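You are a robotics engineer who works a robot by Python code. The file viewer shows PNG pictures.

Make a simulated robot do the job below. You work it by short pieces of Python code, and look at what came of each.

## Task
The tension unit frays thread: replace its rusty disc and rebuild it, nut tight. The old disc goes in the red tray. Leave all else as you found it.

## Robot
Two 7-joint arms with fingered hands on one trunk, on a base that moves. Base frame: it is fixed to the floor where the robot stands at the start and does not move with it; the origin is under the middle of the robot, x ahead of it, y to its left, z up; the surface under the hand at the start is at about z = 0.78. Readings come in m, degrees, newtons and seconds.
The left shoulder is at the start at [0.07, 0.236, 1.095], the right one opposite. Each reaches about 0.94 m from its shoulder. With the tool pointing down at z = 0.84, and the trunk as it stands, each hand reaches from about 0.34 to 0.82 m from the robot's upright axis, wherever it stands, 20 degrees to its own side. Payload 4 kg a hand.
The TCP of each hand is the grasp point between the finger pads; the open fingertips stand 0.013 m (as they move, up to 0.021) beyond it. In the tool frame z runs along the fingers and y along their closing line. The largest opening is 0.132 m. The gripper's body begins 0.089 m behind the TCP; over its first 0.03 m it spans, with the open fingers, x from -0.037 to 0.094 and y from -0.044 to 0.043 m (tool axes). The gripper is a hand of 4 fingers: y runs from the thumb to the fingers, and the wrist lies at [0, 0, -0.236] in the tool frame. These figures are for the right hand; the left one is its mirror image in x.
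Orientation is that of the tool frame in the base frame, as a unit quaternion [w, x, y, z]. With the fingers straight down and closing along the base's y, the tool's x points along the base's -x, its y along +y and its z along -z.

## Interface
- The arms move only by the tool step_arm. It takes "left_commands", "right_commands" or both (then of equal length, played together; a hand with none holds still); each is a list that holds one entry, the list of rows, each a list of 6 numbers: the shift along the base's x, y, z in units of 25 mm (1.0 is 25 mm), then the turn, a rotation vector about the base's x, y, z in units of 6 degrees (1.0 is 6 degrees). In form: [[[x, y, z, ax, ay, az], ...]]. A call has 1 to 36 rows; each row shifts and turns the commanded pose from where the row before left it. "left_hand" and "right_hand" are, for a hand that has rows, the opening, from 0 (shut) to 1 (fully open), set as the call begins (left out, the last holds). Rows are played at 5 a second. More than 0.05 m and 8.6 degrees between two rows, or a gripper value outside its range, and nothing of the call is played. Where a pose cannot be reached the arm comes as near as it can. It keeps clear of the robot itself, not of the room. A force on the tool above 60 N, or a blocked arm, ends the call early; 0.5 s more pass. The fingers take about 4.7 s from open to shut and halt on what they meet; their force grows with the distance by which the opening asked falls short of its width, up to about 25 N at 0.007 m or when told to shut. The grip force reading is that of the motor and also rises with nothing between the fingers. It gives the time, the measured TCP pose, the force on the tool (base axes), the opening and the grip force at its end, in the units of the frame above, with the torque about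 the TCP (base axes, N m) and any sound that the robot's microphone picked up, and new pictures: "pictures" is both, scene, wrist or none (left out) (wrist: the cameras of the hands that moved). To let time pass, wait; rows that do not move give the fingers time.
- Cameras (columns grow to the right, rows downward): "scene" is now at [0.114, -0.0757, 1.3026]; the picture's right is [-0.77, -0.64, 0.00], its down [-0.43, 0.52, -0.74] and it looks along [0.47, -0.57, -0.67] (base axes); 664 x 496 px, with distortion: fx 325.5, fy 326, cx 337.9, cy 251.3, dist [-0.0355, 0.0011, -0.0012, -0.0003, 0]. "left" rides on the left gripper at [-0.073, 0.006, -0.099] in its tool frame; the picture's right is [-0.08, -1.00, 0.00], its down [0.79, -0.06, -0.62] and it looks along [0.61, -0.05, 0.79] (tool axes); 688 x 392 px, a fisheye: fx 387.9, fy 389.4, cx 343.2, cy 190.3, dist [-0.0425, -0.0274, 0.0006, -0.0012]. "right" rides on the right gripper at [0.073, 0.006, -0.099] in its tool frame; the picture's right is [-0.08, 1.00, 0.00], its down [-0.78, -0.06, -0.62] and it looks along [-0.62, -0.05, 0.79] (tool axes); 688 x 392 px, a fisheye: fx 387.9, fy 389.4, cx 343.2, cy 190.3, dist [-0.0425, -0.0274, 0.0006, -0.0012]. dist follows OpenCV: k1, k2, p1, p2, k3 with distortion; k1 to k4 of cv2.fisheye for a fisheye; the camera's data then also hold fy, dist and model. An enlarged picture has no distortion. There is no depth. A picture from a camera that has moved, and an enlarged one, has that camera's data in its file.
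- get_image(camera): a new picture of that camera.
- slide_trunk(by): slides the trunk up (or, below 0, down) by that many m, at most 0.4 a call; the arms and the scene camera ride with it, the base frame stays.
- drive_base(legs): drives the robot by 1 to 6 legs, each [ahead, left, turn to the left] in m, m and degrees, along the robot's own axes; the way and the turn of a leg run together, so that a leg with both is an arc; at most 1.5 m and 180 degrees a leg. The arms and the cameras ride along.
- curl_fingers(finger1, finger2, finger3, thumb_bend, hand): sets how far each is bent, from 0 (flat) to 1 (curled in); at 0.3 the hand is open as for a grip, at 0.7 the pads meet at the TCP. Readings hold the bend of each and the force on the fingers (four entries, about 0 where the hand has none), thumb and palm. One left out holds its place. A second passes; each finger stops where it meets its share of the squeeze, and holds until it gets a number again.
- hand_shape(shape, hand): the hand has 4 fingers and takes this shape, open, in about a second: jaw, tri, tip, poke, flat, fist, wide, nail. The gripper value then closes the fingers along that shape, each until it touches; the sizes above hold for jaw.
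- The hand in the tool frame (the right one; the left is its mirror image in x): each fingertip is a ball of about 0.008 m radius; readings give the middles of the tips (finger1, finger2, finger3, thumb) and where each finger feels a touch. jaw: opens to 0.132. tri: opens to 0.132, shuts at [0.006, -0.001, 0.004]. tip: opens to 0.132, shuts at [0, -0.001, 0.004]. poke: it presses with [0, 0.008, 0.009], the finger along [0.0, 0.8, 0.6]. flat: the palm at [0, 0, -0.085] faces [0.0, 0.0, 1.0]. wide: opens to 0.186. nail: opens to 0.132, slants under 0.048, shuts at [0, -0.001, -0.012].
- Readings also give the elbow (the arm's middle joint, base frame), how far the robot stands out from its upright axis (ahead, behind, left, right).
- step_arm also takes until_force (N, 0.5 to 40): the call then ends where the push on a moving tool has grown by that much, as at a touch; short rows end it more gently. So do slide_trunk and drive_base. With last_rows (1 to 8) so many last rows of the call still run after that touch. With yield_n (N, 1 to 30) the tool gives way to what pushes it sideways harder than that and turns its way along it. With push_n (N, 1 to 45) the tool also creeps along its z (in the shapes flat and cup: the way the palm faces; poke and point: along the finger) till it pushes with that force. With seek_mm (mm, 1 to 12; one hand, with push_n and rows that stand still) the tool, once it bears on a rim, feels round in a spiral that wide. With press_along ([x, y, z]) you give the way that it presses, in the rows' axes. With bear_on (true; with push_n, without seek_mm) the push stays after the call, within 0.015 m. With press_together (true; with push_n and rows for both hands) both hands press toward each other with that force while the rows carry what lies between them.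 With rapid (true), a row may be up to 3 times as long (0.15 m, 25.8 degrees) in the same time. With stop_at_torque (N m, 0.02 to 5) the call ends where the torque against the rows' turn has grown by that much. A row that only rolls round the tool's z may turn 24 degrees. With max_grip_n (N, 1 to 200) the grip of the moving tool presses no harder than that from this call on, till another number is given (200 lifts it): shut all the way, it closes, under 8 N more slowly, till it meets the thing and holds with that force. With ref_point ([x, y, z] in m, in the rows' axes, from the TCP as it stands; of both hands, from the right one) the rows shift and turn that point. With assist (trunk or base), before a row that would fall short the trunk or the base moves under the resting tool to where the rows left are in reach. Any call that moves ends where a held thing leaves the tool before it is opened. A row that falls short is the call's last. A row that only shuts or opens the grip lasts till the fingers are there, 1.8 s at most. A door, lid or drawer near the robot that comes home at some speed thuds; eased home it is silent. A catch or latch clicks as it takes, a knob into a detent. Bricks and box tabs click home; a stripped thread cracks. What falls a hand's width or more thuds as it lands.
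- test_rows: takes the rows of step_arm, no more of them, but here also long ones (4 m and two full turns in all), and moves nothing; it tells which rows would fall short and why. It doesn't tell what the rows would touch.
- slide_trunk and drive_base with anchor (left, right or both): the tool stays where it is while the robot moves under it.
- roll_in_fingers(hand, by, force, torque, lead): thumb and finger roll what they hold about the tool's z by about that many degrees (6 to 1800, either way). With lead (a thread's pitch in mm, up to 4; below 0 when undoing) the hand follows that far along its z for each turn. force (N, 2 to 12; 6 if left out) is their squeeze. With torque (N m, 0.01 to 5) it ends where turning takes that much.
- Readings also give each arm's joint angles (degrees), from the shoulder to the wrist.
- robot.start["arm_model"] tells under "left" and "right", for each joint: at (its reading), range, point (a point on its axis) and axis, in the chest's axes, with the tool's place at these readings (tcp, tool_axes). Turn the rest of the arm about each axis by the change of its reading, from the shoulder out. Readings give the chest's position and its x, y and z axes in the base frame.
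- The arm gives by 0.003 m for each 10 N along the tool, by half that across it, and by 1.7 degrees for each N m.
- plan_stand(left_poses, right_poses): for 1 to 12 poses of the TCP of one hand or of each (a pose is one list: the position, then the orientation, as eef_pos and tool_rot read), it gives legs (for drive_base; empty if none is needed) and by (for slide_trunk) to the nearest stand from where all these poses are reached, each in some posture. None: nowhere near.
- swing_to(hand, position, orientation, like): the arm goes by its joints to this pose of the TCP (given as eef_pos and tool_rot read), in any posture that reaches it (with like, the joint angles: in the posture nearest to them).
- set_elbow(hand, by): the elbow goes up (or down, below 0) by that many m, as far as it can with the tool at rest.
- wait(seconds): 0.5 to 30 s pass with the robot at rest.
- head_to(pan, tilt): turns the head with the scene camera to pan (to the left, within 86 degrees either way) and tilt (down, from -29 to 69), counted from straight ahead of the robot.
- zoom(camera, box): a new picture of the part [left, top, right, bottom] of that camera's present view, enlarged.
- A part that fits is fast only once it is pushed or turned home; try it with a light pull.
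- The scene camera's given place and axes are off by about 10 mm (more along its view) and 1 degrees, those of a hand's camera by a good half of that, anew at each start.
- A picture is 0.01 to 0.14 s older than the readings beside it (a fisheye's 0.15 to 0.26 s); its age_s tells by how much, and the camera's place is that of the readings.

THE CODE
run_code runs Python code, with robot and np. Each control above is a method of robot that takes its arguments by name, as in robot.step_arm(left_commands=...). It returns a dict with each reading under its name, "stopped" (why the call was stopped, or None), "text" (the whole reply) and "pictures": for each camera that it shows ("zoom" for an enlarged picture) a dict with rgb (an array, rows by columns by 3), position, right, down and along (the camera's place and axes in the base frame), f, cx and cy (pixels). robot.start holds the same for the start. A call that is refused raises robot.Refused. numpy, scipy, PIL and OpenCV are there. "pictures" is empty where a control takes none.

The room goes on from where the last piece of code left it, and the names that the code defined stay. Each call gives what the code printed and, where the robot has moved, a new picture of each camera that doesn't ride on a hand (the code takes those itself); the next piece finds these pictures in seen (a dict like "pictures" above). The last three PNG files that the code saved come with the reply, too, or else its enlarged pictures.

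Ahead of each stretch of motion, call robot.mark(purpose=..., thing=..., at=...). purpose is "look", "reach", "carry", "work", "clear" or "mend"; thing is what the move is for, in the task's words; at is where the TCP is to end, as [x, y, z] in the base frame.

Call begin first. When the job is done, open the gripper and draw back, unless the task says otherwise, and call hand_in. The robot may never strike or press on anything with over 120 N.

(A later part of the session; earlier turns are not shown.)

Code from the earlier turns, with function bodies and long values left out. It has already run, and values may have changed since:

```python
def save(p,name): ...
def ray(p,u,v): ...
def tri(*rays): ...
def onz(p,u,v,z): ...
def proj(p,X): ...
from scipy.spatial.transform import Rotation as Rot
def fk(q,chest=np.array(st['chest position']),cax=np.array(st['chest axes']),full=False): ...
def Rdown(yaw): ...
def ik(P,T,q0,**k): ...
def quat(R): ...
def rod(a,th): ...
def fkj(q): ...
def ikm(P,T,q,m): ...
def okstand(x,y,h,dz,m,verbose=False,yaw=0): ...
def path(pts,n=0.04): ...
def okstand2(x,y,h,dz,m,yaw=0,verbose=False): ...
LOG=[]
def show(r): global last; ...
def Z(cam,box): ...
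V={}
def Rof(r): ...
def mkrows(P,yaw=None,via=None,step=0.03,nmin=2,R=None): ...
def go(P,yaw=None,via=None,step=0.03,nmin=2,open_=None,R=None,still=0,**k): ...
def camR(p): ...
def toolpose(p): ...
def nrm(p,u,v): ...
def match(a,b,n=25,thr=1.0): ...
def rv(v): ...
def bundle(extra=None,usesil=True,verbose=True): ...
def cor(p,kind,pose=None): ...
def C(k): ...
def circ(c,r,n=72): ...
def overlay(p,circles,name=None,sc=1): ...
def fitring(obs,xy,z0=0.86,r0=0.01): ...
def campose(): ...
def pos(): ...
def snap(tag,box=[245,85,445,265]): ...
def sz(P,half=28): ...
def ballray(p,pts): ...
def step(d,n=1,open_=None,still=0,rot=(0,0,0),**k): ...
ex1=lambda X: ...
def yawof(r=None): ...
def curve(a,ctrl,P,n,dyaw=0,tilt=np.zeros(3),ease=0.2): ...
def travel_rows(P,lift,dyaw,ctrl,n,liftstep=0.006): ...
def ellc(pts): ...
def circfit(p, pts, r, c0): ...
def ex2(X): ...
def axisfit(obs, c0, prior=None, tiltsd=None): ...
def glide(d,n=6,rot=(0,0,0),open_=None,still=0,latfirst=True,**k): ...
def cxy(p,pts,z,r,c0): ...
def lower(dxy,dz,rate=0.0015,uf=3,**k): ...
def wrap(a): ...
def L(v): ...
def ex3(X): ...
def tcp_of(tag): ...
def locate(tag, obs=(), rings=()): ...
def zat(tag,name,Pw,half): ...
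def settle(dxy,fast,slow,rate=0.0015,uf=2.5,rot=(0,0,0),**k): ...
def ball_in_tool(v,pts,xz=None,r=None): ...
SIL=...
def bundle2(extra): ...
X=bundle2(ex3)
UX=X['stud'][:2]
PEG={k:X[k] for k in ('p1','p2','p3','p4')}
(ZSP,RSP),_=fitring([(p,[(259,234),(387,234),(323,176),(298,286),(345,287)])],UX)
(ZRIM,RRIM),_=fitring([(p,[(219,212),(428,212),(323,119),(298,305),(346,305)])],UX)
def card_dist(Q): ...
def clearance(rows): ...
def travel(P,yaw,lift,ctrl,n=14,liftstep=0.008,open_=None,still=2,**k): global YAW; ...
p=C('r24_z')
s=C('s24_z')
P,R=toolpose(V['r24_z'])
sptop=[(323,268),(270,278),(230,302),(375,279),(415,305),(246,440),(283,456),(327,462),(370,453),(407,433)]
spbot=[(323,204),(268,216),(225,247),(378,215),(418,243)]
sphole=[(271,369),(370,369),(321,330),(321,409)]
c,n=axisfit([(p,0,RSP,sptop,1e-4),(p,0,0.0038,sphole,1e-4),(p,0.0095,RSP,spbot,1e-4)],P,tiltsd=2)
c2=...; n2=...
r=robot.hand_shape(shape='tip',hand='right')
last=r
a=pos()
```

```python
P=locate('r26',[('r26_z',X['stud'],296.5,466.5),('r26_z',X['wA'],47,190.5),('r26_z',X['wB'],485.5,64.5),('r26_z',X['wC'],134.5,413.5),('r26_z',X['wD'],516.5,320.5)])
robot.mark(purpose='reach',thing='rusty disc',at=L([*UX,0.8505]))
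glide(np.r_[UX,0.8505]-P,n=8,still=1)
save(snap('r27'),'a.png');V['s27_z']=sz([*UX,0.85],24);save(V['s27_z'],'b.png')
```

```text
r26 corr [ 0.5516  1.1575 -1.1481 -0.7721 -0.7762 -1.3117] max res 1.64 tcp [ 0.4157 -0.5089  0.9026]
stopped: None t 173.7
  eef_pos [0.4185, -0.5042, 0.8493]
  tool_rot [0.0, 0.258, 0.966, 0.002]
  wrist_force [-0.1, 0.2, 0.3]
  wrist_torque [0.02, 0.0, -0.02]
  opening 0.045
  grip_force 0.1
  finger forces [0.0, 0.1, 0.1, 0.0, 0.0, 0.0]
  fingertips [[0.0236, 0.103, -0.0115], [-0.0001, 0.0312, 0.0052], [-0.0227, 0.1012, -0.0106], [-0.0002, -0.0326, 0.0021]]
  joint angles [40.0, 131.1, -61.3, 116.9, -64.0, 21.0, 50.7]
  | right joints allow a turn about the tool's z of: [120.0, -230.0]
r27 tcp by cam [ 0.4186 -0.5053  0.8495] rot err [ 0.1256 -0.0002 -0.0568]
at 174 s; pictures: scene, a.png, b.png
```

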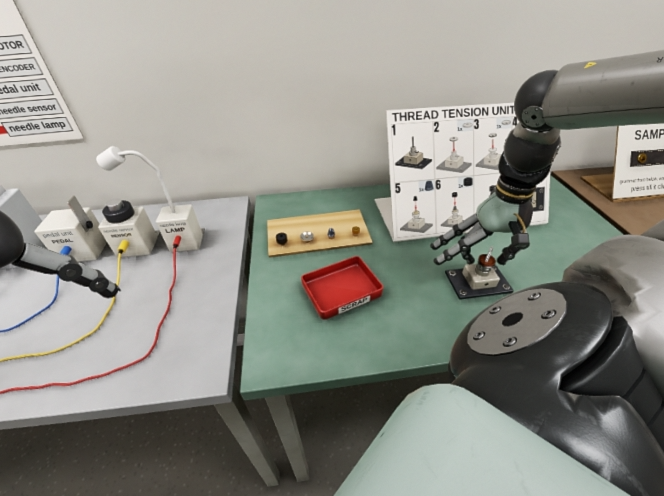

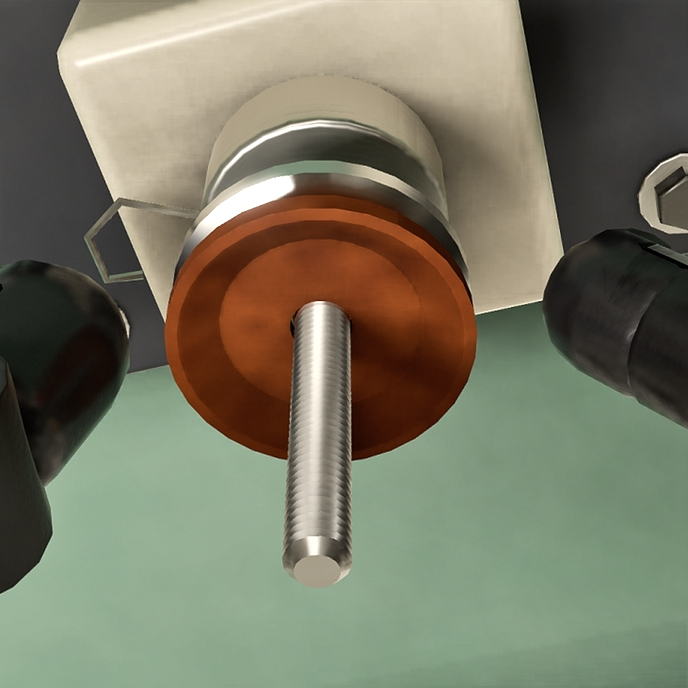

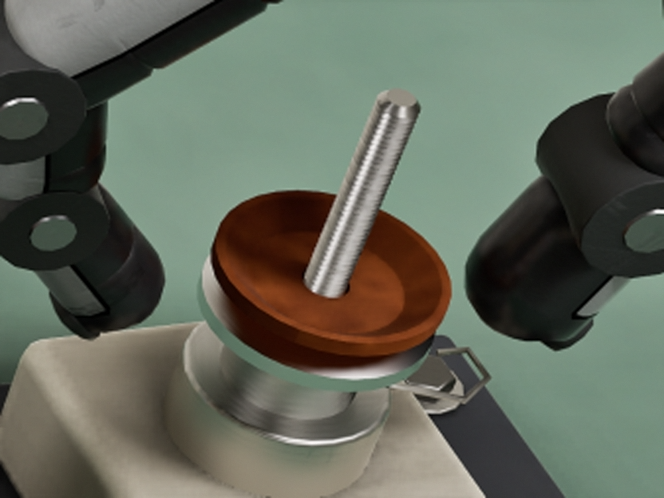

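```python
P=locate('r27',[('r27_z',X['stud'],317,571)],[('r27_z',np.r_[UX,ZRIM],RRIM,[(164,335),(477,335),(322,207),(287,459),(353,460)])])
p=cor(V['r27_z'],'r');Pq,Rq=toolpose(V['r27_z']);cc=circfit(p,[(164,335),(477,335),(322,207),(287,459),(353,460)],RRIM,Pq)[0];print('disc in tool by size',Rq.T@(cc-Pq),'by locate',Rq.T@(np.r_[UX,ZRIM]-P))
s=C('s27_z');off=onz(s,399,97,X['stud'][2])-X['stud']
for pts,i in (([(161,262),(165,285),(158,306),(140,324),(115,331)],1),([(478,243),(465,272),(468,298),(488,325),(520,339)],3)):
    o,d=ballray(s,pts);c=P+Rq@np.array([0,*last['right_fingertips'][i][1:]]);e=(o-off)-c;print('scene miss',Rq.T@(e-d*(e@d))*1e3)
d=np.r_[UX,0.8505]-P;print(d)
assert np.linalg.norm(d)<0.003
step(d*0.85,n=1,open_=0,still=5,max_grip_n=5)
save(snap('r28'),'a.png');V['s28_z']=sz([*UX,0.85],24);save(V['s28_z'],'b.png')
```

```text
r27 corr [ 1.1878  1.0384  0.0059 -0.7516  0.5654 -1.2012] max res 1.5 tcp [ 0.4178 -0.5046  0.8482]
disc in tool by size [ 0.001  -0.0016  0.0002] by locate [ 0.0003 -0.0015  0.0013]
scene miss [ 0.484  -1.5699 -0.3338]
scene miss [0.2993 0.899  0.93  ]
[-0.001  -0.0012  0.0023]
stopped: None t 175.4
  eef_pos [0.4183, -0.5049, 0.8533]
  tool_rot [0.0, 0.258, 0.966, 0.002]
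  wrist_force [-0.5, 0.4, 1.0]
  wrist_torque [-0.03, 0.03, 0.02]
  opening 0.0277
  grip_force 4.7
  finger forces [0.0, 4.3, 0.0, 0.0, 4.5, 0.0]
  fingertips [[0.0234, 0.0901, -0.0022], [-0.0005, 0.0206, 0.0047], [-0.0231, 0.089, -0.0012], [0.0, -0.0241, 0.0036]]
  joint angles [39.9, 131.3, -61.0, 116.8, -64.2, 21.4, 50.5]
  | right_mean force: [0.04, -0.09, -0.07] | right_touch: [-, [-0.0003, 0.0151, 0.0048], -, [-0.0004, -0.0175, 0.0039]] | right joints allow a turn about the tool's z of: [120.0, -230.0]
r28 tcp by cam [ 0.4191 -0.5047  0.8529] rot err [ 0.2244 -0.0732 -0.1294]
at 176 s; pictures: scene, a.png, b.png
```

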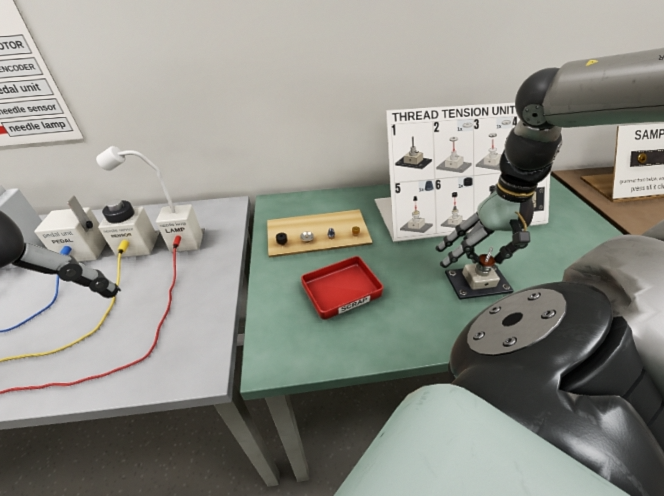

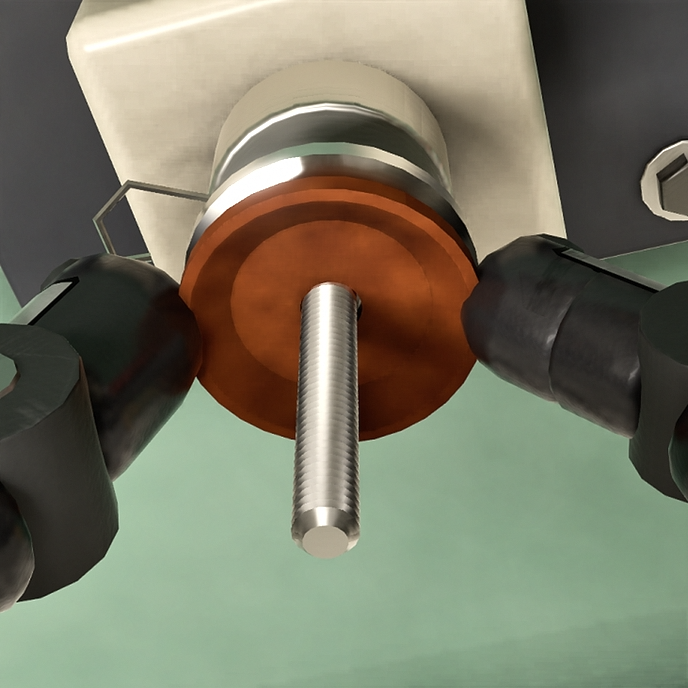

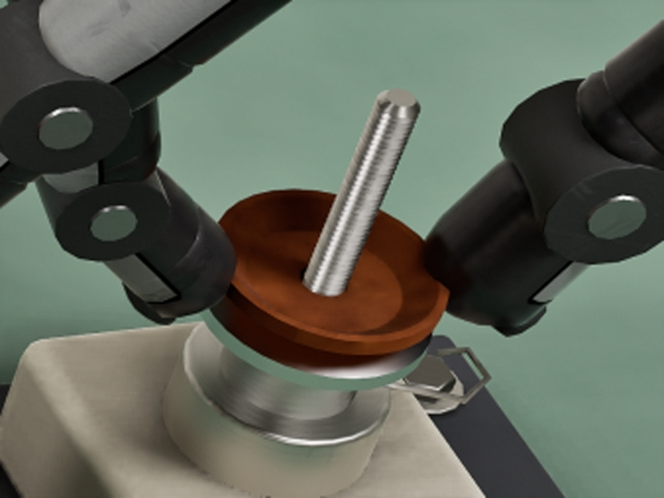

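```python
TRAY=np.array([0.540,-0.237])
robot.mark(purpose='carry',thing='rusty disc',at=L([*TRAY,0.80]))
step([-0.0003,-0.0002,0.046],n=10,until_force=4)
save(snap('r29'),'a.png');V['s29_z']=sz([*UX,0.868],32);save(V['s29_z'],'b.png');V['s29_tray']=Z('scene',[290,245,400,328]);save(V['s29_tray'],'c.png')
```

```text
stopped: stopped in row 10 (right hand): the held thing left the tool; the commanded pose is now the measured one t 177.8
  eef_pos [0.4151, -0.5055, 0.8956]
  tool_rot [0.0, 0.258, 0.966, 0.001]
  wrist_force [-0.8, 0.6, -0.5]
  wrist_torque [0.03, 0.03, -0.02]
  opening 0.0206
  grip_force 0.1
  finger forces [0.0, 0.0, 0.0, 0.0, 0.1, 0.1]
  fingertips [[0.0238, 0.0819, 0.0009], [0.0, 0.0107, 0.0022], [-0.0236, 0.0827, 0.0016], [-0.0001, -0.0179, 0.0025]]
  joint angles [38.9, 135.0, -55.6, 116.3, -68.0, 26.7, 49.1]
  | right joints allow a turn about the tool's z of: [120.0, -230.0] | stopped in row 10 (right hand): the held thing left the tool; the commanded pose is now the measured one
r29 tcp by cam [ 0.4158 -0.5057  0.8948] rot err [ 0.1259  0.0546 -0.0519]
at 178 s; pictures: scene, a.png, b.png, c.png
```

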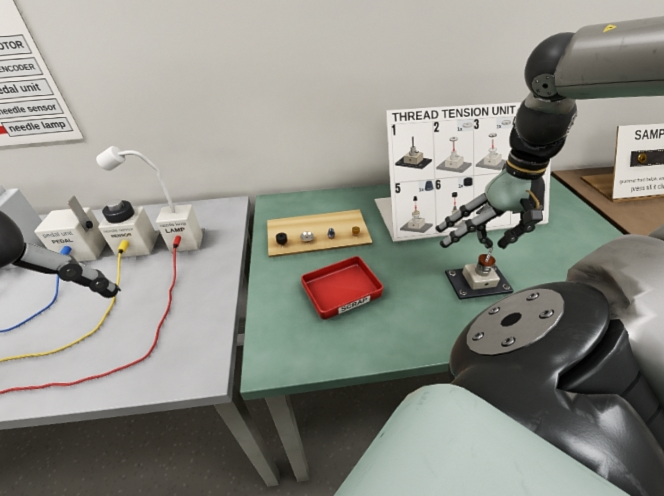

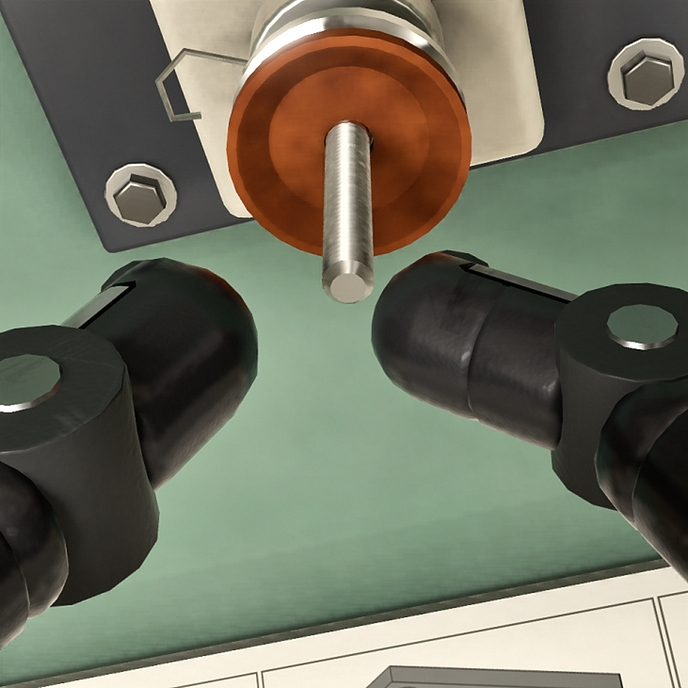

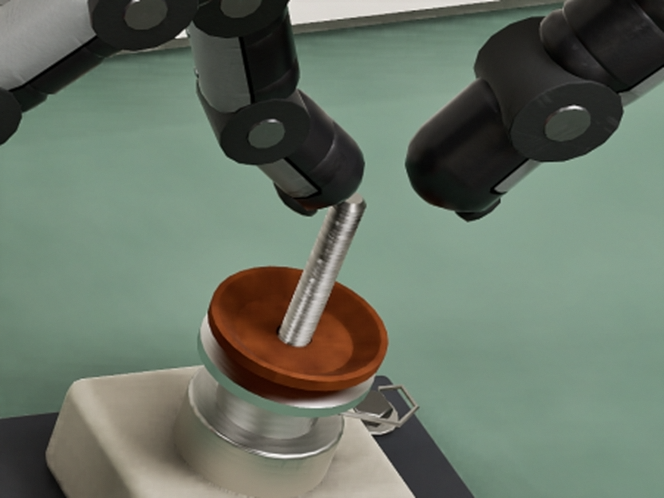

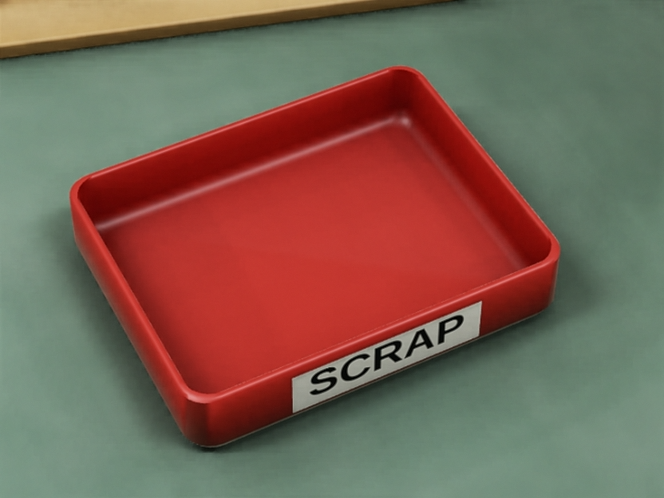

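```python
P28=locate('r28',[('r28_z',X['stud'],325,541.5)],[('r28_z',np.r_[UX,ZRIM],RRIM,[(332,189),(295,440),(360,441)])])
P29=locate('r29',[('r29_z',X['stud'],348,288),('r29_z',X['wC'],141,195.5),('r29_z',X['wD'],646.5,74.5)])
print(Rdown(-30).T@(P29-P28)*1e3,Rdown(-30).T@(np.r_[UX,ZRIM]-P28)*1e3,Rdown(-30).T@(np.r_[UX,ZRIM]-P29)*1e3)
for r in LOG[-14:]:print(r['time'],r['right_eef_pos'],r['chest position'],r['chest axes'][2],r['robot x, y, heading'],r['right_joint angles'])
```

```text
r28 corr [ 0.7619  1.6904 -0.3122 -1.6047 -0.3513 -0.976 ] max res 2.01 tcp [ 0.4173 -0.505   0.8518]
r29 corr [-0.4875  0.5075 -0.6275 -0.6049 -0.607  -0.5243] max res 0.76 tcp [ 0.4151 -0.5064  0.8943]
[  1.1785  -2.2784 -42.5113] [ 0.0627 -0.9809  4.8672] [-1.1159  1.2975 47.3784]
147.0 [0.4187, -0.5026, 0.9028] [0.003, -0.001, 1.0932] [0.0026, -0.0013, 1.0] [0.0001, 0.0013, 21.9] [37.9, 135.8, -54.3, 116.4, -67.5, 27.5, 49.3]
149.1 [0.4163, -0.5077, 0.8519] [0.0031, -0.0009, 1.0932] [0.0027, -0.0012, 1.0] [0.0001, 0.0013, 21.9] [39.2, 132.0, -61.3, 116.9, -63.2, 21.5, 50.5]
151.8 [0.4186, -0.5035, 0.8453] [0.003, -0.0009, 1.0931] [0.0026, -0.0011, 1.0] [0.0001, 0.0013, 21.9] [39.1, 131.2, -61.6, 117.3, -62.8, 20.7, 51.3]
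153.3 [0.4161, -0.5039, 0.8457] [0.0028, -0.0007, 1.0932] [0.0024, -0.0009, 1.0] [0.0001, 0.0013, 21.9] [39.2, 131.3, -61.9, 117.3, -62.7, 20.6, 51.2]
154.6 [0.4188, -0.5039, 0.8623] [0.0029, -0.0009, 1.0932] [0.0025, -0.0012, 1.0] [-0.0, 0.0013, 21.9] [38.8, 132.5, -59.4, 117.0, -64.3, 22.6, 50.9]
156.2 [0.4173, -0.5045, 0.8923] [0.0031, -0.0008, 1.0932] [0.0026, -0.0011, 1.0] [0.0001, 0.0013, 21.9] [38.1, 135.1, -55.5, 116.5, -66.9, 26.5, 49.9]
160.8 [0.6764, -0.3483, 0.8313] [0.004, -0.0018, 1.0936] [0.0039, -0.0005, 1.0] [0.0001, 0.0013, 21.9] [-35.7, 130.5, 2.9, 85.5, -51.9, 34.5, 14.0]
164.0 [0.6737, -0.348, 0.8019] [0.004, -0.0018, 1.0936] [0.0039, -0.0006, 1.0] [0.0001, 0.0013, 21.9] [-39.1, 129.1, 3.8, 85.7, -49.5, 31.9, 15.1]
165.5 [0.6741, -0.3488, 0.802] [0.004, -0.0018, 1.0936] [0.0039, -0.0005, 1.0] [0.0001, 0.0013, 21.9] [-39.1, 129.0, 3.7, 85.7, -49.5, 31.9, 15.0]
166.8 [0.6695, -0.3264, 0.8464] [0.0039, -0.0017, 1.0936] [0.0038, -0.0005, 1.0] [0.0001, 0.0013, 21.9] [-33.3, 131.6, 4.1, 88.7, -53.6, 34.2, 16.4]
171.4 [0.4164, -0.5078, 0.9044] [0.0013, -0.0007, 1.0943] [0.0026, -0.0012, 1.0] [0.0001, 0.0013, 21.9] [38.6, 135.5, -54.7, 115.5, -68.7, 27.8, 48.4]
173.7 [0.4185, -0.5042, 0.8493] [0.0014, -0.0007, 1.0943] [0.0027, -0.0012, 1.0] [0.0001, 0.0013, 21.9] [40.0, 131.1, -61.3, 116.9, -64.0, 21.0, 50.7]
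175.4 [0.4183, -0.5049, 0.8533] [0.0013, -0.0007, 1.0943] [0.0026, -0.0011, 1.0] [0.0001, 0.0013, 21.9] [39.9, 131.3, -61.0, 116.8, -64.2, 21.4, 50.5]
177.8 [0.4151, -0.5055, 0.8956] [0.0013, -0.0007, 1.0943] [0.0026, -0.0012, 1.0] [0.0001, 0.0013, 21.9] [38.9, 135.0, -55.6, 116.3, -68.0, 26.7, 49.1]
at 178 s; pictures: none, as the robot has not moved
```

```python
robot.mark(purpose='mend',thing='rusty disc',at=L([*UX,0.8502]))
glide(np.r_[UX,0.8507]-P29-[0.0003,0.0003,0],n=11,still=1,open_=0.043)
save(snap('r30'),'a.png');V['s30_z']=sz([*UX,0.85],24);save(V['s30_z'],'b.png')
```

```text
stopped: None t 181.1
  eef_pos [0.4162, -0.5063, 0.8517]
  tool_rot [0.0, 0.258, 0.966, 0.002]
  wrist_force [1.1, 1.0, -0.5]
  wrist_torque [0.0, -0.02, -0.05]
  opening 0.042
  grip_force 0.0
  finger forces [0.1, 0.0, 0.0, 0.0, 0.0, 0.0]
  fingertips [[0.0228, 0.1027, -0.0121], [-0.0003, 0.0306, 0.0053], [-0.0232, 0.1015, -0.0119], [-0.0006, -0.0315, 0.0038]]
  joint angles [40.0, 131.6, -61.4, 117.0, -64.0, 21.4, 50.4]
  | right joints allow a turn about the tool's z of: [120.0, -230.0]
r30 tcp by cam [ 0.4163 -0.5043  0.8505] rot err [0.0737 0.0127 0.1107]
at 181 s; pictures: scene, a.png, b.png
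```

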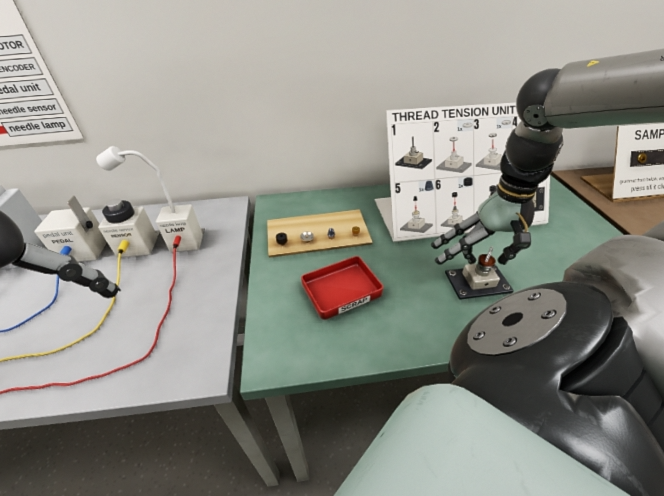

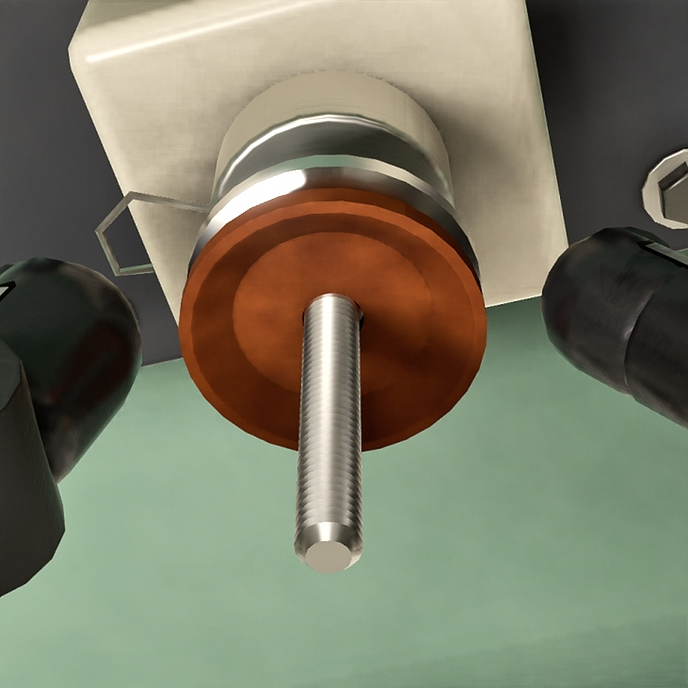

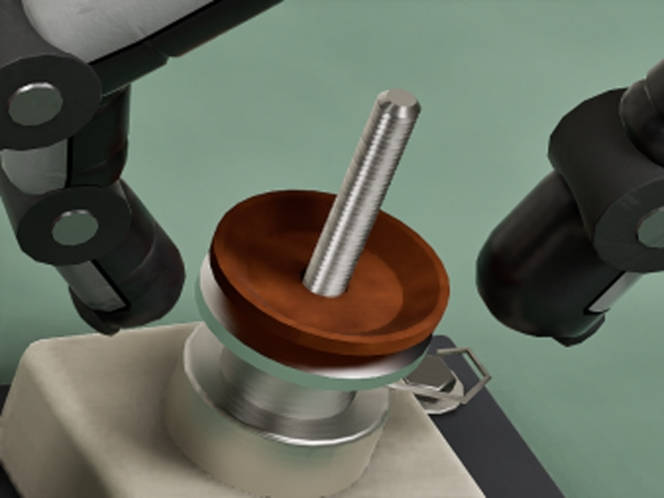

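```python
P=locate('r30',[('r30_z',X['stud'],328.5,556)],[('r30_z',np.r_[UX,ZRIM],RRIM,[(178,328),(488,328),(334,200),(298,451),(363,452)])]);print(Rdown(-30).T@(np.r_[UX,ZRIM]-P)*1e3)
step([0,0,0],n=1,open_=0,still=2,max_grip_n=12)
save(snap('r31'),'a.png');V['s31_z']=sz([*UX,0.85],24);save(V['s31_z'],'b.png')
```

```text
r30 corr [ 0.3659  1.1252 -0.1369  0.5122 -0.9938 -0.1595] max res 2.2 tcp [ 0.4167 -0.5053  0.8503]
[-0.3139 -0.447   3.3526]
stopped: None t 183.0
  eef_pos [0.4162, -0.5063, 0.8517]
  tool_rot [0.0, 0.258, 0.966, 0.002]
  wrist_force [-0.2, 0.6, 0.1]
  wrist_torque [-0.02, 0.01, 0.01]
  opening 0.0265
  grip_force 12.3
  finger forces [0.1, 12.2, 0.1, 0.0, 12.3, 0.0]
  fingertips [[0.0226, 0.0828, 0.0017], [-0.0007, 0.0208, 0.0055], [-0.0232, 0.0861, 0.0001], [0.0, -0.0226, 0.0029]]
  joint angles [40.0, 131.6, -61.4, 117.0, -64.0, 21.4, 50.4]
  | right_mean force: [0.24, 0.09, 0.09] | right_touch: [-, [-0.0003, 0.0148, 0.0047], -, [-0.0003, -0.0161, 0.0032]] | right joints allow a turn about the tool's z of: [120.0, -230.0]
r31 tcp by cam [ 0.4162 -0.5043  0.8505] rot err [0.0811 0.0331 0.1059]
at 183 s; pictures: scene, a.png, b.png
```

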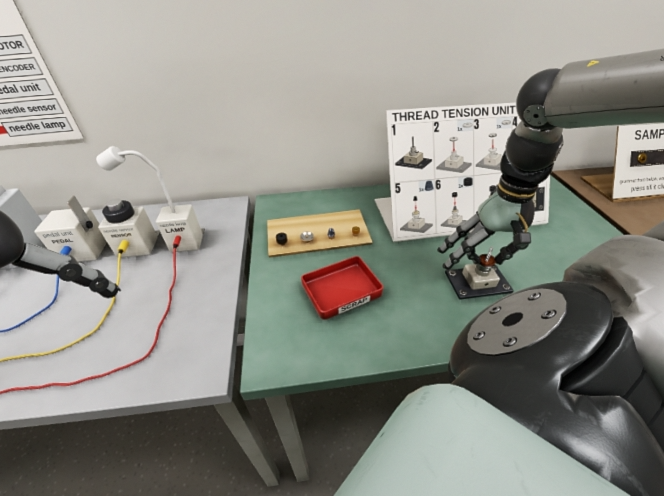

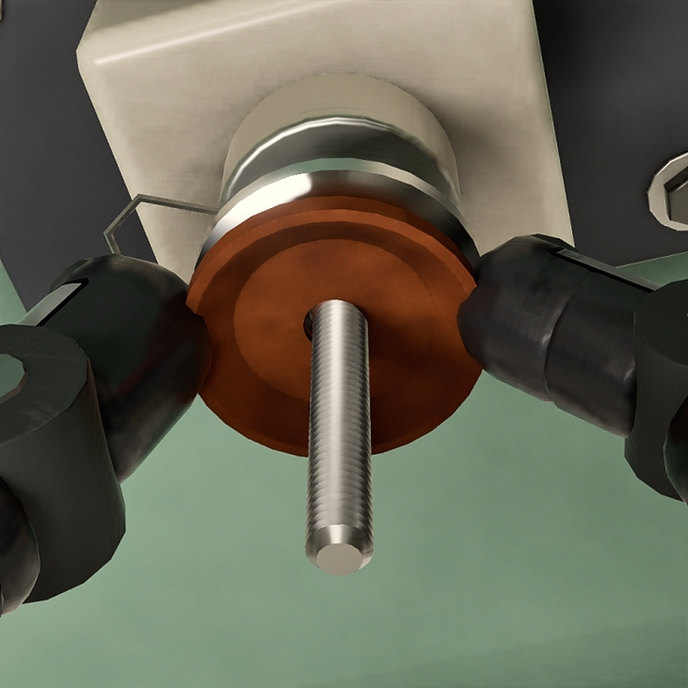

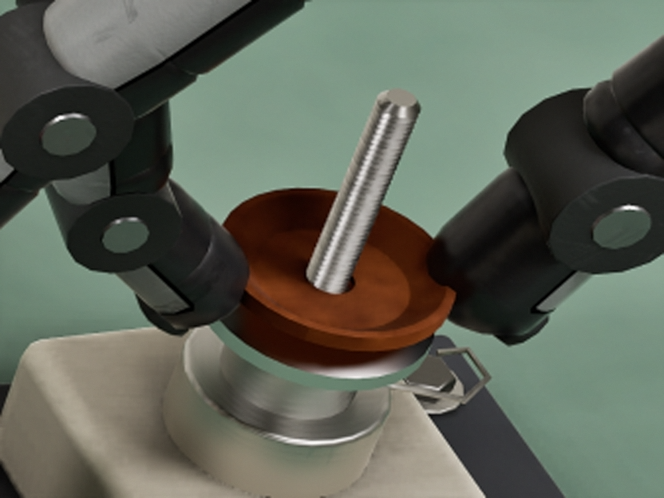

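```python
robot.mark(purpose='carry',thing='rusty disc',at=L([*TRAY,0.80]))
step([0.0002,0.0004,0.024],n=8,yield_n=1.5)
save(snap('r32'),'a.png');V['s32_z']=sz([*UX,0.86],26);save(V['s32_z'],'b.png')
```

```text
stopped: None t 185.1
  eef_pos [0.4162, -0.5037, 0.8764]
  tool_rot [0.0, 0.258, 0.966, 0.002]
  wrist_force [0.1, -0.2, 0.5]
  wrist_torque [0.0, 0.01, 0.0]
  opening 0.0265
  grip_force 12.1
  finger forces [0.1, 12.3, 0.0, 0.0, 12.4, 0.0]
  fingertips [[0.0227, 0.0769, 0.004], [-0.0007, 0.0208, 0.0055], [-0.0232, 0.083, 0.0022], [0.0, -0.0226, 0.0029]]
  joint angles [39.5, 133.4, -58.0, 116.9, -66.2, 24.3, 50.1]
  | right_touch: [-, [-0.0005, 0.0158, 0.0053], -, [-0.0007, -0.0165, 0.0028]] | right joints allow a turn about the tool's z of: [120.0, -230.0]
r32 tcp by cam [ 0.4169 -0.5038  0.8759] rot err [0.1518 0.0248 0.0439]
at 185 s; pictures: scene, a.png, b.png
```

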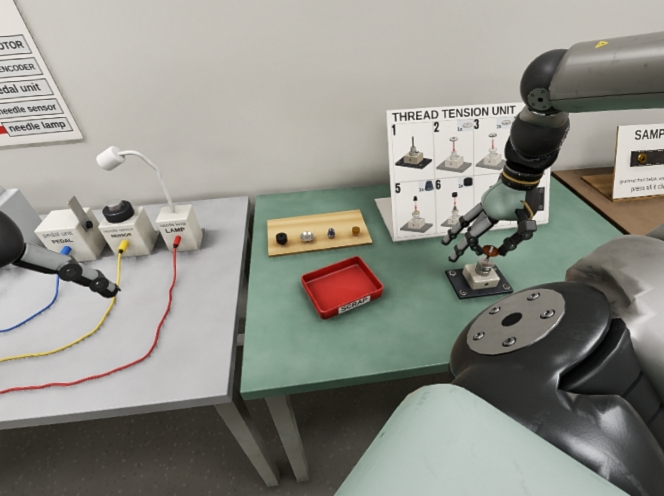

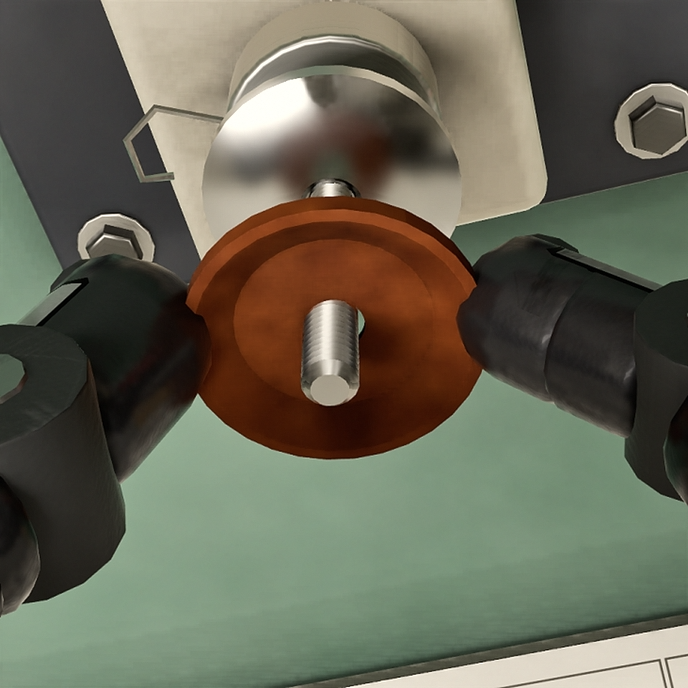

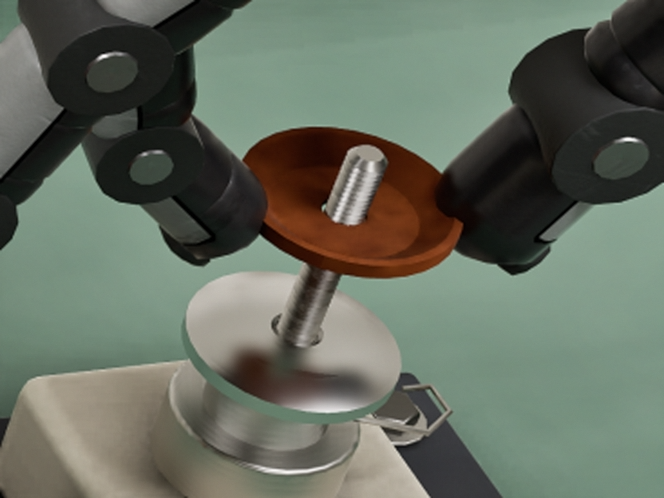

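```python
s=C('s29_tray');b=onz(s,207,446,0.78);o,d=ray(s,197,403);h=tri((o,d),(b,np.array([0,0,1.])));print('rim',h)
cs=np.array([onz(s,*q,h[0][2]) for q in [(68,180),(408,62),(567,253),(192,408)]]);print(cs);TRAY=cs.mean(0)[:2]
step([0,0,0.022],n=6,yield_n=1.5)
assert last['stopped'] is None and last['right_grip_force']>8
def travelR(P,Rt,lift,ctrl,n=14,**k):
    global Rdown
    old=Rdown;Rdown=lambda y:Rt
    try: return travel(P,0,lift,ctrl,n,**k)
    finally: Rdown=old
a=pos();T=np.r_[TRAY+[0,0.016],0.835]
travelR(T,rv(np.radians([14,0,0]))@Rdown(0),0,[a+[0.015,0.04,0.03],T+[-0.01,-0.03,0.06]],n=14,still=0)
save(snap('r33',[144,0,544,392]),'a.png');V['s33_tray']=Z('scene',[280,225,410,328]);save(V['s33_tray'],'b.png')
```

```text
rim (array([ 0.4867, -0.1703,  0.8028]), [0.0011229594537831833, 0.0011229594537830916])
[[ 0.5963 -0.1714  0.8028]
 [ 0.5921 -0.3076  0.8028]
 [ 0.4844 -0.3068  0.8028]
 [ 0.4862 -0.167   0.8028]]
stopped: None t 186.8
  eef_pos [0.4169, -0.505, 0.9001]
  tool_rot [0.0, 0.258, 0.966, 0.002]
  wrist_force [-0.7, 0.6, 0.3]
  wrist_torque [0.01, -0.02, 0.02]
  opening 0.0265
  grip_force 11.4
  finger forces [0.1, 12.4, 0.1, 0.1, 12.3, 0.1]
  fingertips [[0.0227, 0.0769, 0.004], [-0.0007, 0.0208, 0.0055], [-0.0232, 0.083, 0.0022], [0.0, -0.0226, 0.0029]]
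  joint angles [38.7, 135.1, -55.0, 116.2, -68.2, 27.1, 49.2]
  | right_touch: [-, [-0.0002, 0.0152, 0.0057], -, [-0.0004, -0.016, 0.0029]] | right joints allow a turn about the tool's z of: [120.0, -230.0]
card clearance 0.152
stopped: None t 189.9
  eef_pos [0.5414, -0.2201, 0.8344]
  tool_rot [-0.001, 0.001, 0.992, 0.123]
  wrist_force [0.3, 0.3, -0.7]
  wrist_torque [-0.01, 0.04, 0.03]
  opening 0.0265
  grip_force 12.1
  finger forces [0.1, 12.3, 0.0, 0.1, 12.3, 0.0]
  fingertips [[0.0227, 0.0769, 0.004], [-0.0007, 0.0208, 0.0055], [-0.0232, 0.083, 0.0022], [0.0, -0.0226, 0.0029]]
  joint angles [-10.5, 109.0, 4.8, 119.4, -62.8, 20.8, 59.2]
  | right_touch: [-, [-0.0001, 0.0141, 0.0052], -, [-0.0004, -0.0158, 0.0025]] | right joints allow a turn about the tool's z of: [110.0, -240.0]
r33 tcp by cam [ 0.5409 -0.2211  0.8339] rot err [14.1178  0.2625 -0.1683]
at 190 s; pictures: scene, a.png, b.png
```

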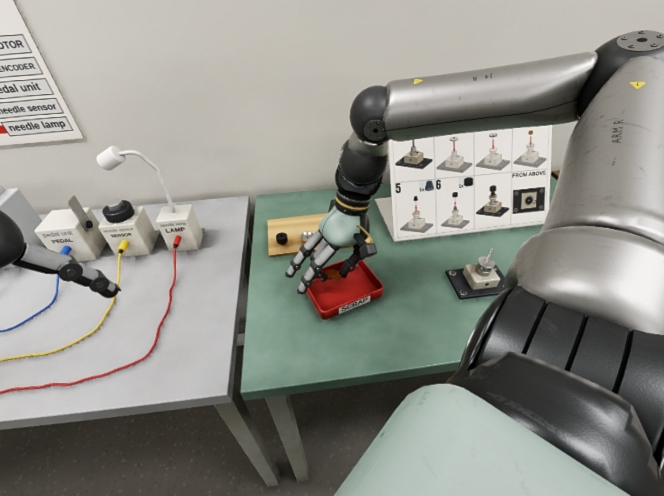

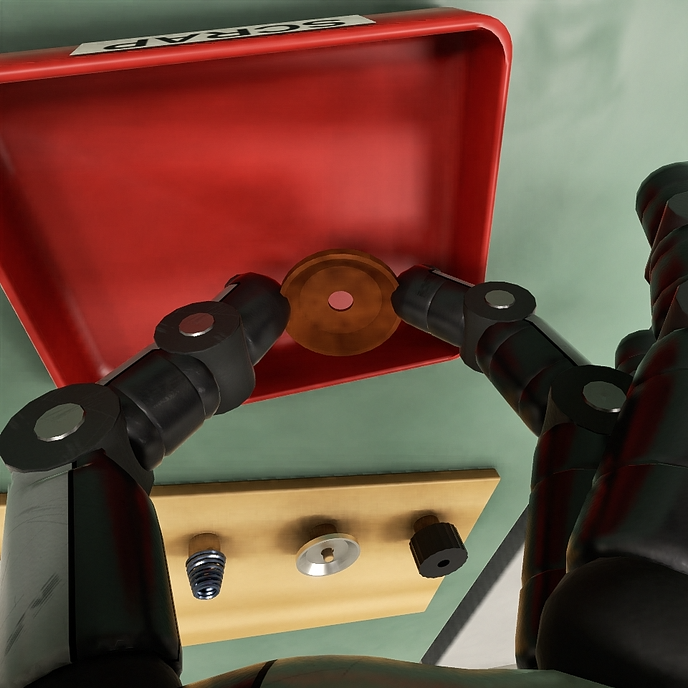

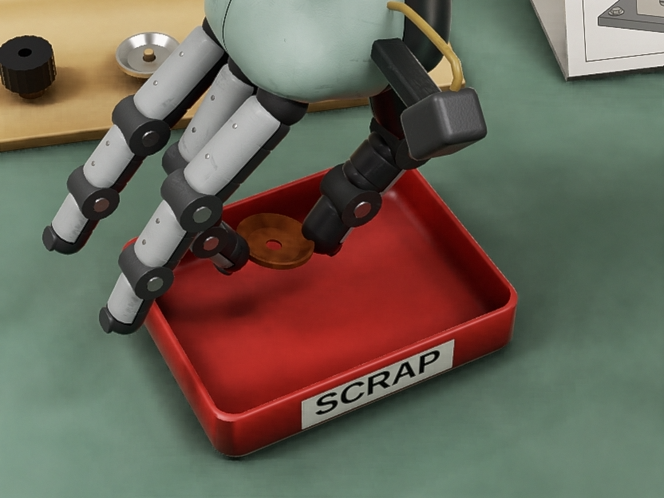

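```python
settle([0,-0.002],0.022,0.008,rate=0.002,uf=2.5)
assert last['right_eef_pos'][2]<0.815
robot.mark(purpose='clear',thing='rusty disc',at=L([*(TRAY+[0,0.016]),0.84]))
step([0,0,0],open_=0.043,still=1)
save(Z('scene',[280,225,410,328]),'c.png')
assert last['right_opening']>0.038
robot.mark(purpose='reach',thing='new disc',at=L([*PEG['p2'][:2],0.805]))
a=pos();T=np.r_[PEG['p2'][:2],0.84]
travel(T,22,0.024,[a+[0.01,0,0.07],T+[-0.04,0,0.04]],n=11,liftstep=0.012)
save(snap('r34',[265,50,425,210]),'a.png');V['s34_z']=sz(PEG['p2']+[0,0,0.012],26);save(V['s34_z'],'b.png');save(Z('scene',[280,225,410,328]),'c.png')
```

```text
stopped: None t 192.2
  eef_pos [0.5386, -0.223, 0.8044]
  tool_rot [-0.001, 0.001, 0.992, 0.124]
  wrist_force [0.5, 1.0, 1.2]
  wrist_torque [-0.05, 0.02, 0.0]
  opening 0.0266
  grip_force 12.0
  finger forces [0.0, 12.7, 0.0, 0.1, 14.3, 0.1]
  fingertips [[0.0227, 0.0769, 0.004], [-0.0007, 0.0208, 0.0055], [-0.0232, 0.083, 0.0022], [0.0, -0.0226, 0.0029]]
  joint angles [-13.9, 107.3, 3.7, 119.2, -60.3, 17.2, 58.0]
  | right_touch: [-, [0.0003, 0.0159, 0.0046], -, [-0.0003, -0.0173, 0.0048]] | right joints allow a turn about the tool's z of: [110.0, -240.0]
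stopped: None t 194.1
  eef_pos [0.5401, -0.222, 0.8057]
  tool_rot [0.0, 0.0, 0.993, 0.121]
  wrist_force [0.4, 1.3, 6.4]
  wrist_torque [-0.17, 0.01, 0.03]
  opening 0.0474
  grip_force 0.0
  finger forces [0.0, 0.0, 0.0, 0.0, 5.9, 0.0]
  fingertips [[0.0231, 0.0997, -0.0103], [0.0003, 0.03, 0.0056], [-0.0228, 0.0996, -0.01], [0.0009, -0.0342, 0.003]]
  joint angles [-14.0, 107.6, 3.9, 119.2, -60.3, 17.3, 58.2]
  | right_mean force: [-0.14, 0.79, 3.34] | right_touch: [-, -, -, [-0.0001, -0.0372, 0.0141]] | right joints allow a turn about the tool's z of: [110.0, -240.0]
card clearance 0.135
stopped: None t 197.4
  eef_pos [0.7127, -0.2362, 0.8374]
  tool_rot [0.001, -0.192, 0.981, 0.005]
  wrist_force [-0.6, 1.1, -0.7]
  wrist_torque [0.04, -0.03, -0.01]
  opening 0.0439
  grip_force 0.1
  finger forces [0.1, 0.0, 0.1, 0.0, 0.0, 0.0]
  fingertips [[0.0229, 0.1032, -0.0131], [0.0003, 0.03, 0.0056], [-0.0223, 0.1027, -0.012], [-0.0001, -0.0325, 0.0039]]
  joint angles [-46.7, 140.1, 15.3, 81.1, -50.4, 37.7, 32.9]
  | right_mean force: [0.12, 0.06, -0.18] | right joints allow a turn about the tool's z of: [150.0, -210.0]
r34 tcp by cam [ 0.7135 -0.2363  0.8361] rot err [0.4532 0.1184 0.0586]
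at 197 s; pictures: scene, a.png, b.png, c.png
```

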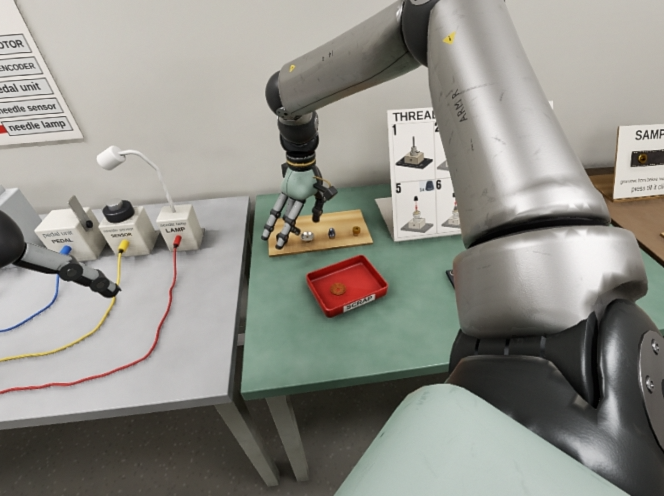

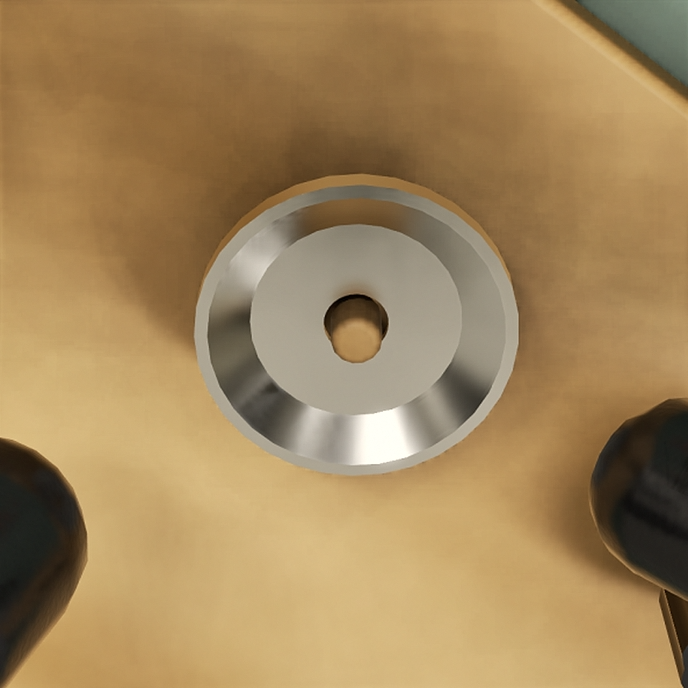

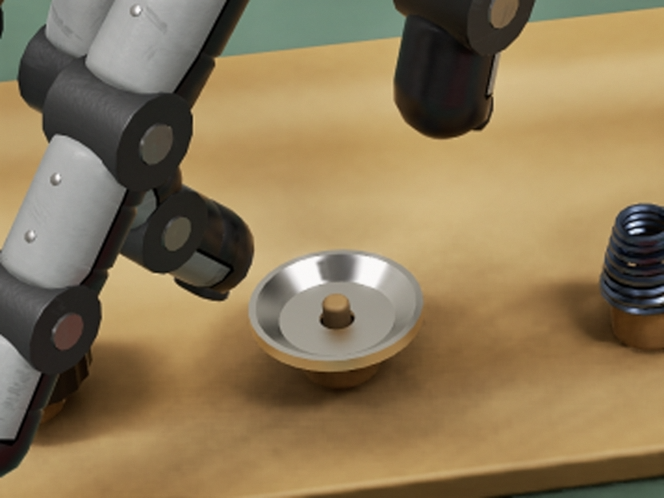

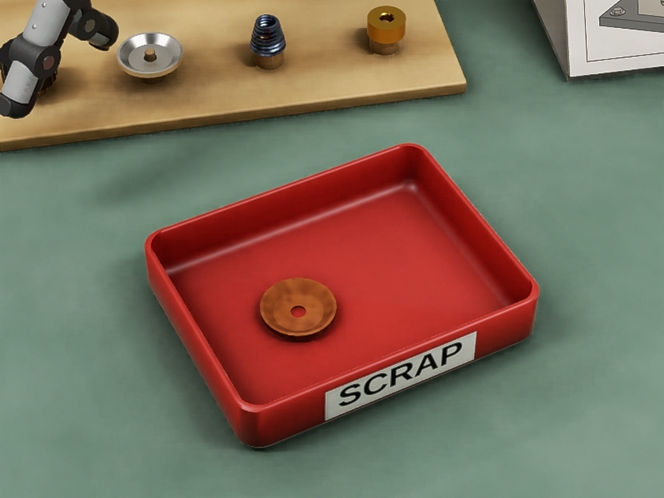

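```python
p=C('r34_z');s=C('s34_z');P,R=toolpose(V['r34_z'])
c1=circfit(p,[(194,330),(519,330),(357,185),(357,475)],RRIM,PEG['p2']);pin=tri(ray(p,356.5,340),ray(s,335.5,302));print(c1,pin)
dz=onz(p,356.7,333,(c1[0][2]+pin[0][2]+PEG['p2'][2])/3);cxy_=cxy(p,[(194,330),(519,330),(357,185),(357,475)],dz[2],RRIM,dz[:2])[0];print(dz,cxy_)
T=np.r_[cxy_,dz[2]]-Rdown(22)@np.array([0,-0.0004,0.0045])
glide(T-P,n=7,still=1,rot=Rot.from_matrix(Rdown(22)@R.T).as_rotvec(degrees=True))
save(snap('r35'),'a.png');V['s35_z']=sz(PEG['p2']+[0,0,0.012],26);save(V['s35_z'],'b.png')
```

```text
(array([ 0.7106, -0.2349,  0.8037]), np.float64(0.03384931469836011)) (array([ 0.711 , -0.2349,  0.8027]), [0.0002721130698296539, 0.00027211306982959847])
[ 0.7104 -0.2349  0.8028] [ 0.7111 -0.2347]
stopped: None t 199.1
  eef_pos [0.709, -0.2332, 0.8104]
  tool_rot [0.0, -0.193, 0.981, -0.002]
  wrist_force [0.5, 0.2, -0.7]
  wrist_torque [0.04, -0.02, -0.02]
  opening 0.0439
  grip_force 0.1
  finger forces [0.1, 0.0, 0.0, 0.1, 0.0, 0.0]
  fingertips [[0.0229, 0.1032, -0.0131], [0.0003, 0.03, 0.0056], [-0.0223, 0.1027, -0.012], [-0.0001, -0.0325, 0.0039]]
  joint angles [-49.4, 139.4, 16.2, 82.5, -48.7, 34.4, 34.7]
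  | right joints allow a turn about the tool's z of: [150.0, -210.0]
r35 tcp by cam [ 0.7089 -0.2342  0.8085] rot err [-0.2342 -0.0262  0.1758]
at 199 s; pictures: scene, a.png, b.png
```

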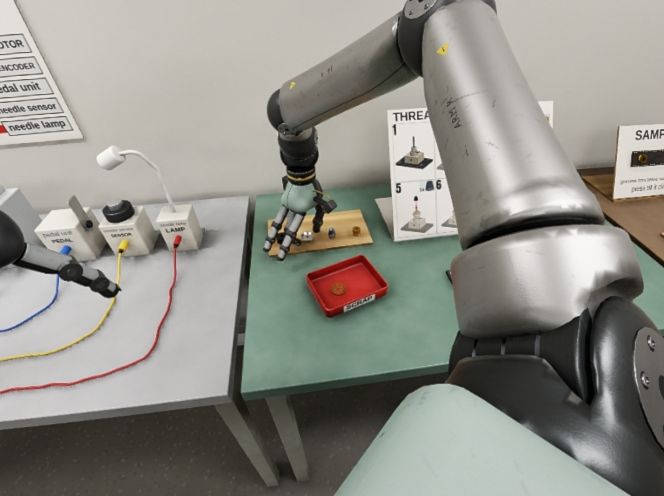

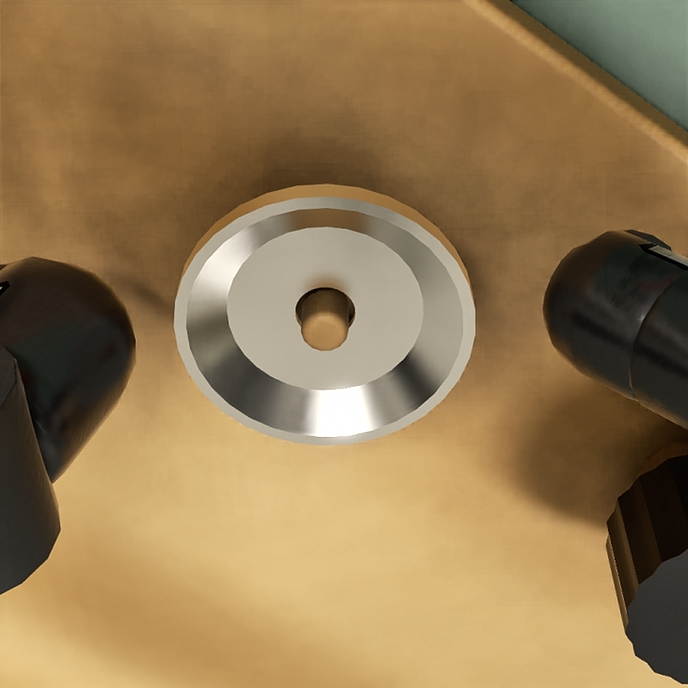

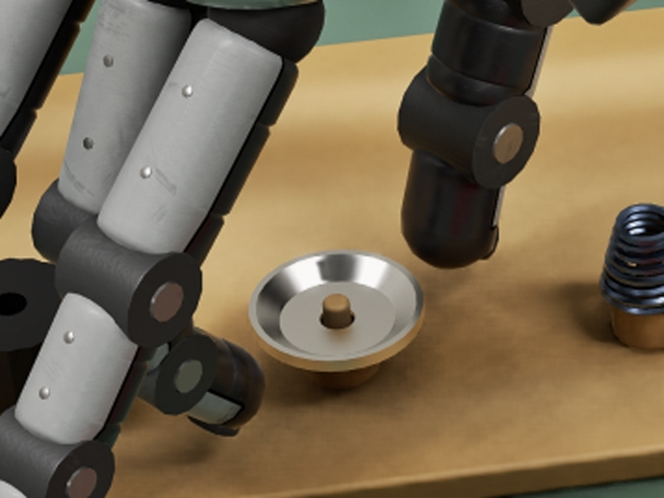

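```python
def intool(v,pts,r):
    p=cor(V[v],'r');P,R=toolpose(V[v]);return R.T@(circfit(p,pts,r,P)[0]-P)
ref=intool('r30_z',[(178,328),(488,328),(334,200),(298,451),(363,452)],RRIM);now=intool('r35_z',[(174,322),(476,322),(326,196),(326,445)],RRIM);print(ref,now)
P,R=toolpose(V['r35_z']);s=C('s35_z');dw=P+R@now;off=onz(s,336.5,304.5,dw[2])-dw
for pts,i in (([(243,352),(258,369),(265,392),(260,411),(245,425)],1),([(401,228),(407,250),(424,264),(450,268),(473,263)],3)):
    o,d=ballray(s,pts);c=P+R@np.array([0,*last['right_fingertips'][i][1:]]);e=(o-off)-c;print('scene miss',R.T@(e-d*(e@d))*1e3)
d=R@(now-np.array([0,-0.0004,0.0032]));print(d)
step(d*0.8,n=3,still=1,until_force=3)
save(snap('r36'),'a.png');V['s36_z']=sz(PEG['p2']+[0,0,0.012],26);save(V['s36_z'],'b.png')
```

```text
[ 0.0008 -0.0003  0.0016] [-0.0005 -0.0013  0.0049]
scene miss [ 0.0103 -0.507  -0.3773]
scene miss [-0.4542  0.7437  0.2488]
[ 0.0008 -0.0006 -0.0017]
stopped: None t 200.1
  eef_pos [0.7095, -0.2335, 0.8088]
  tool_rot [0.001, -0.193, 0.981, -0.001]
  wrist_force [0.1, -0.3, 0.4]
  wrist_torque [0.04, 0.03, -0.02]
  opening 0.0439
  grip_force 0.1
  finger forces [0.0, 0.0, 0.1, 0.0, 0.0, 0.0]
  fingertips [[0.0229, 0.1032, -0.0131], [0.0003, 0.03, 0.0056], [-0.0223, 0.1027, -0.012], [-0.0001, -0.0325, 0.0039]]
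  joint angles [-49.7, 139.4, 16.2, 82.4, -48.5, 34.3, 34.8]
  | right joints allow a turn about the tool's z of: [150.0, -210.0]
r36 tcp by cam [ 0.7108 -0.2347  0.8064] rot err [-0.2475 -0.0403 -0.0446]
at 200 s; pictures: scene, a.png, b.png
```

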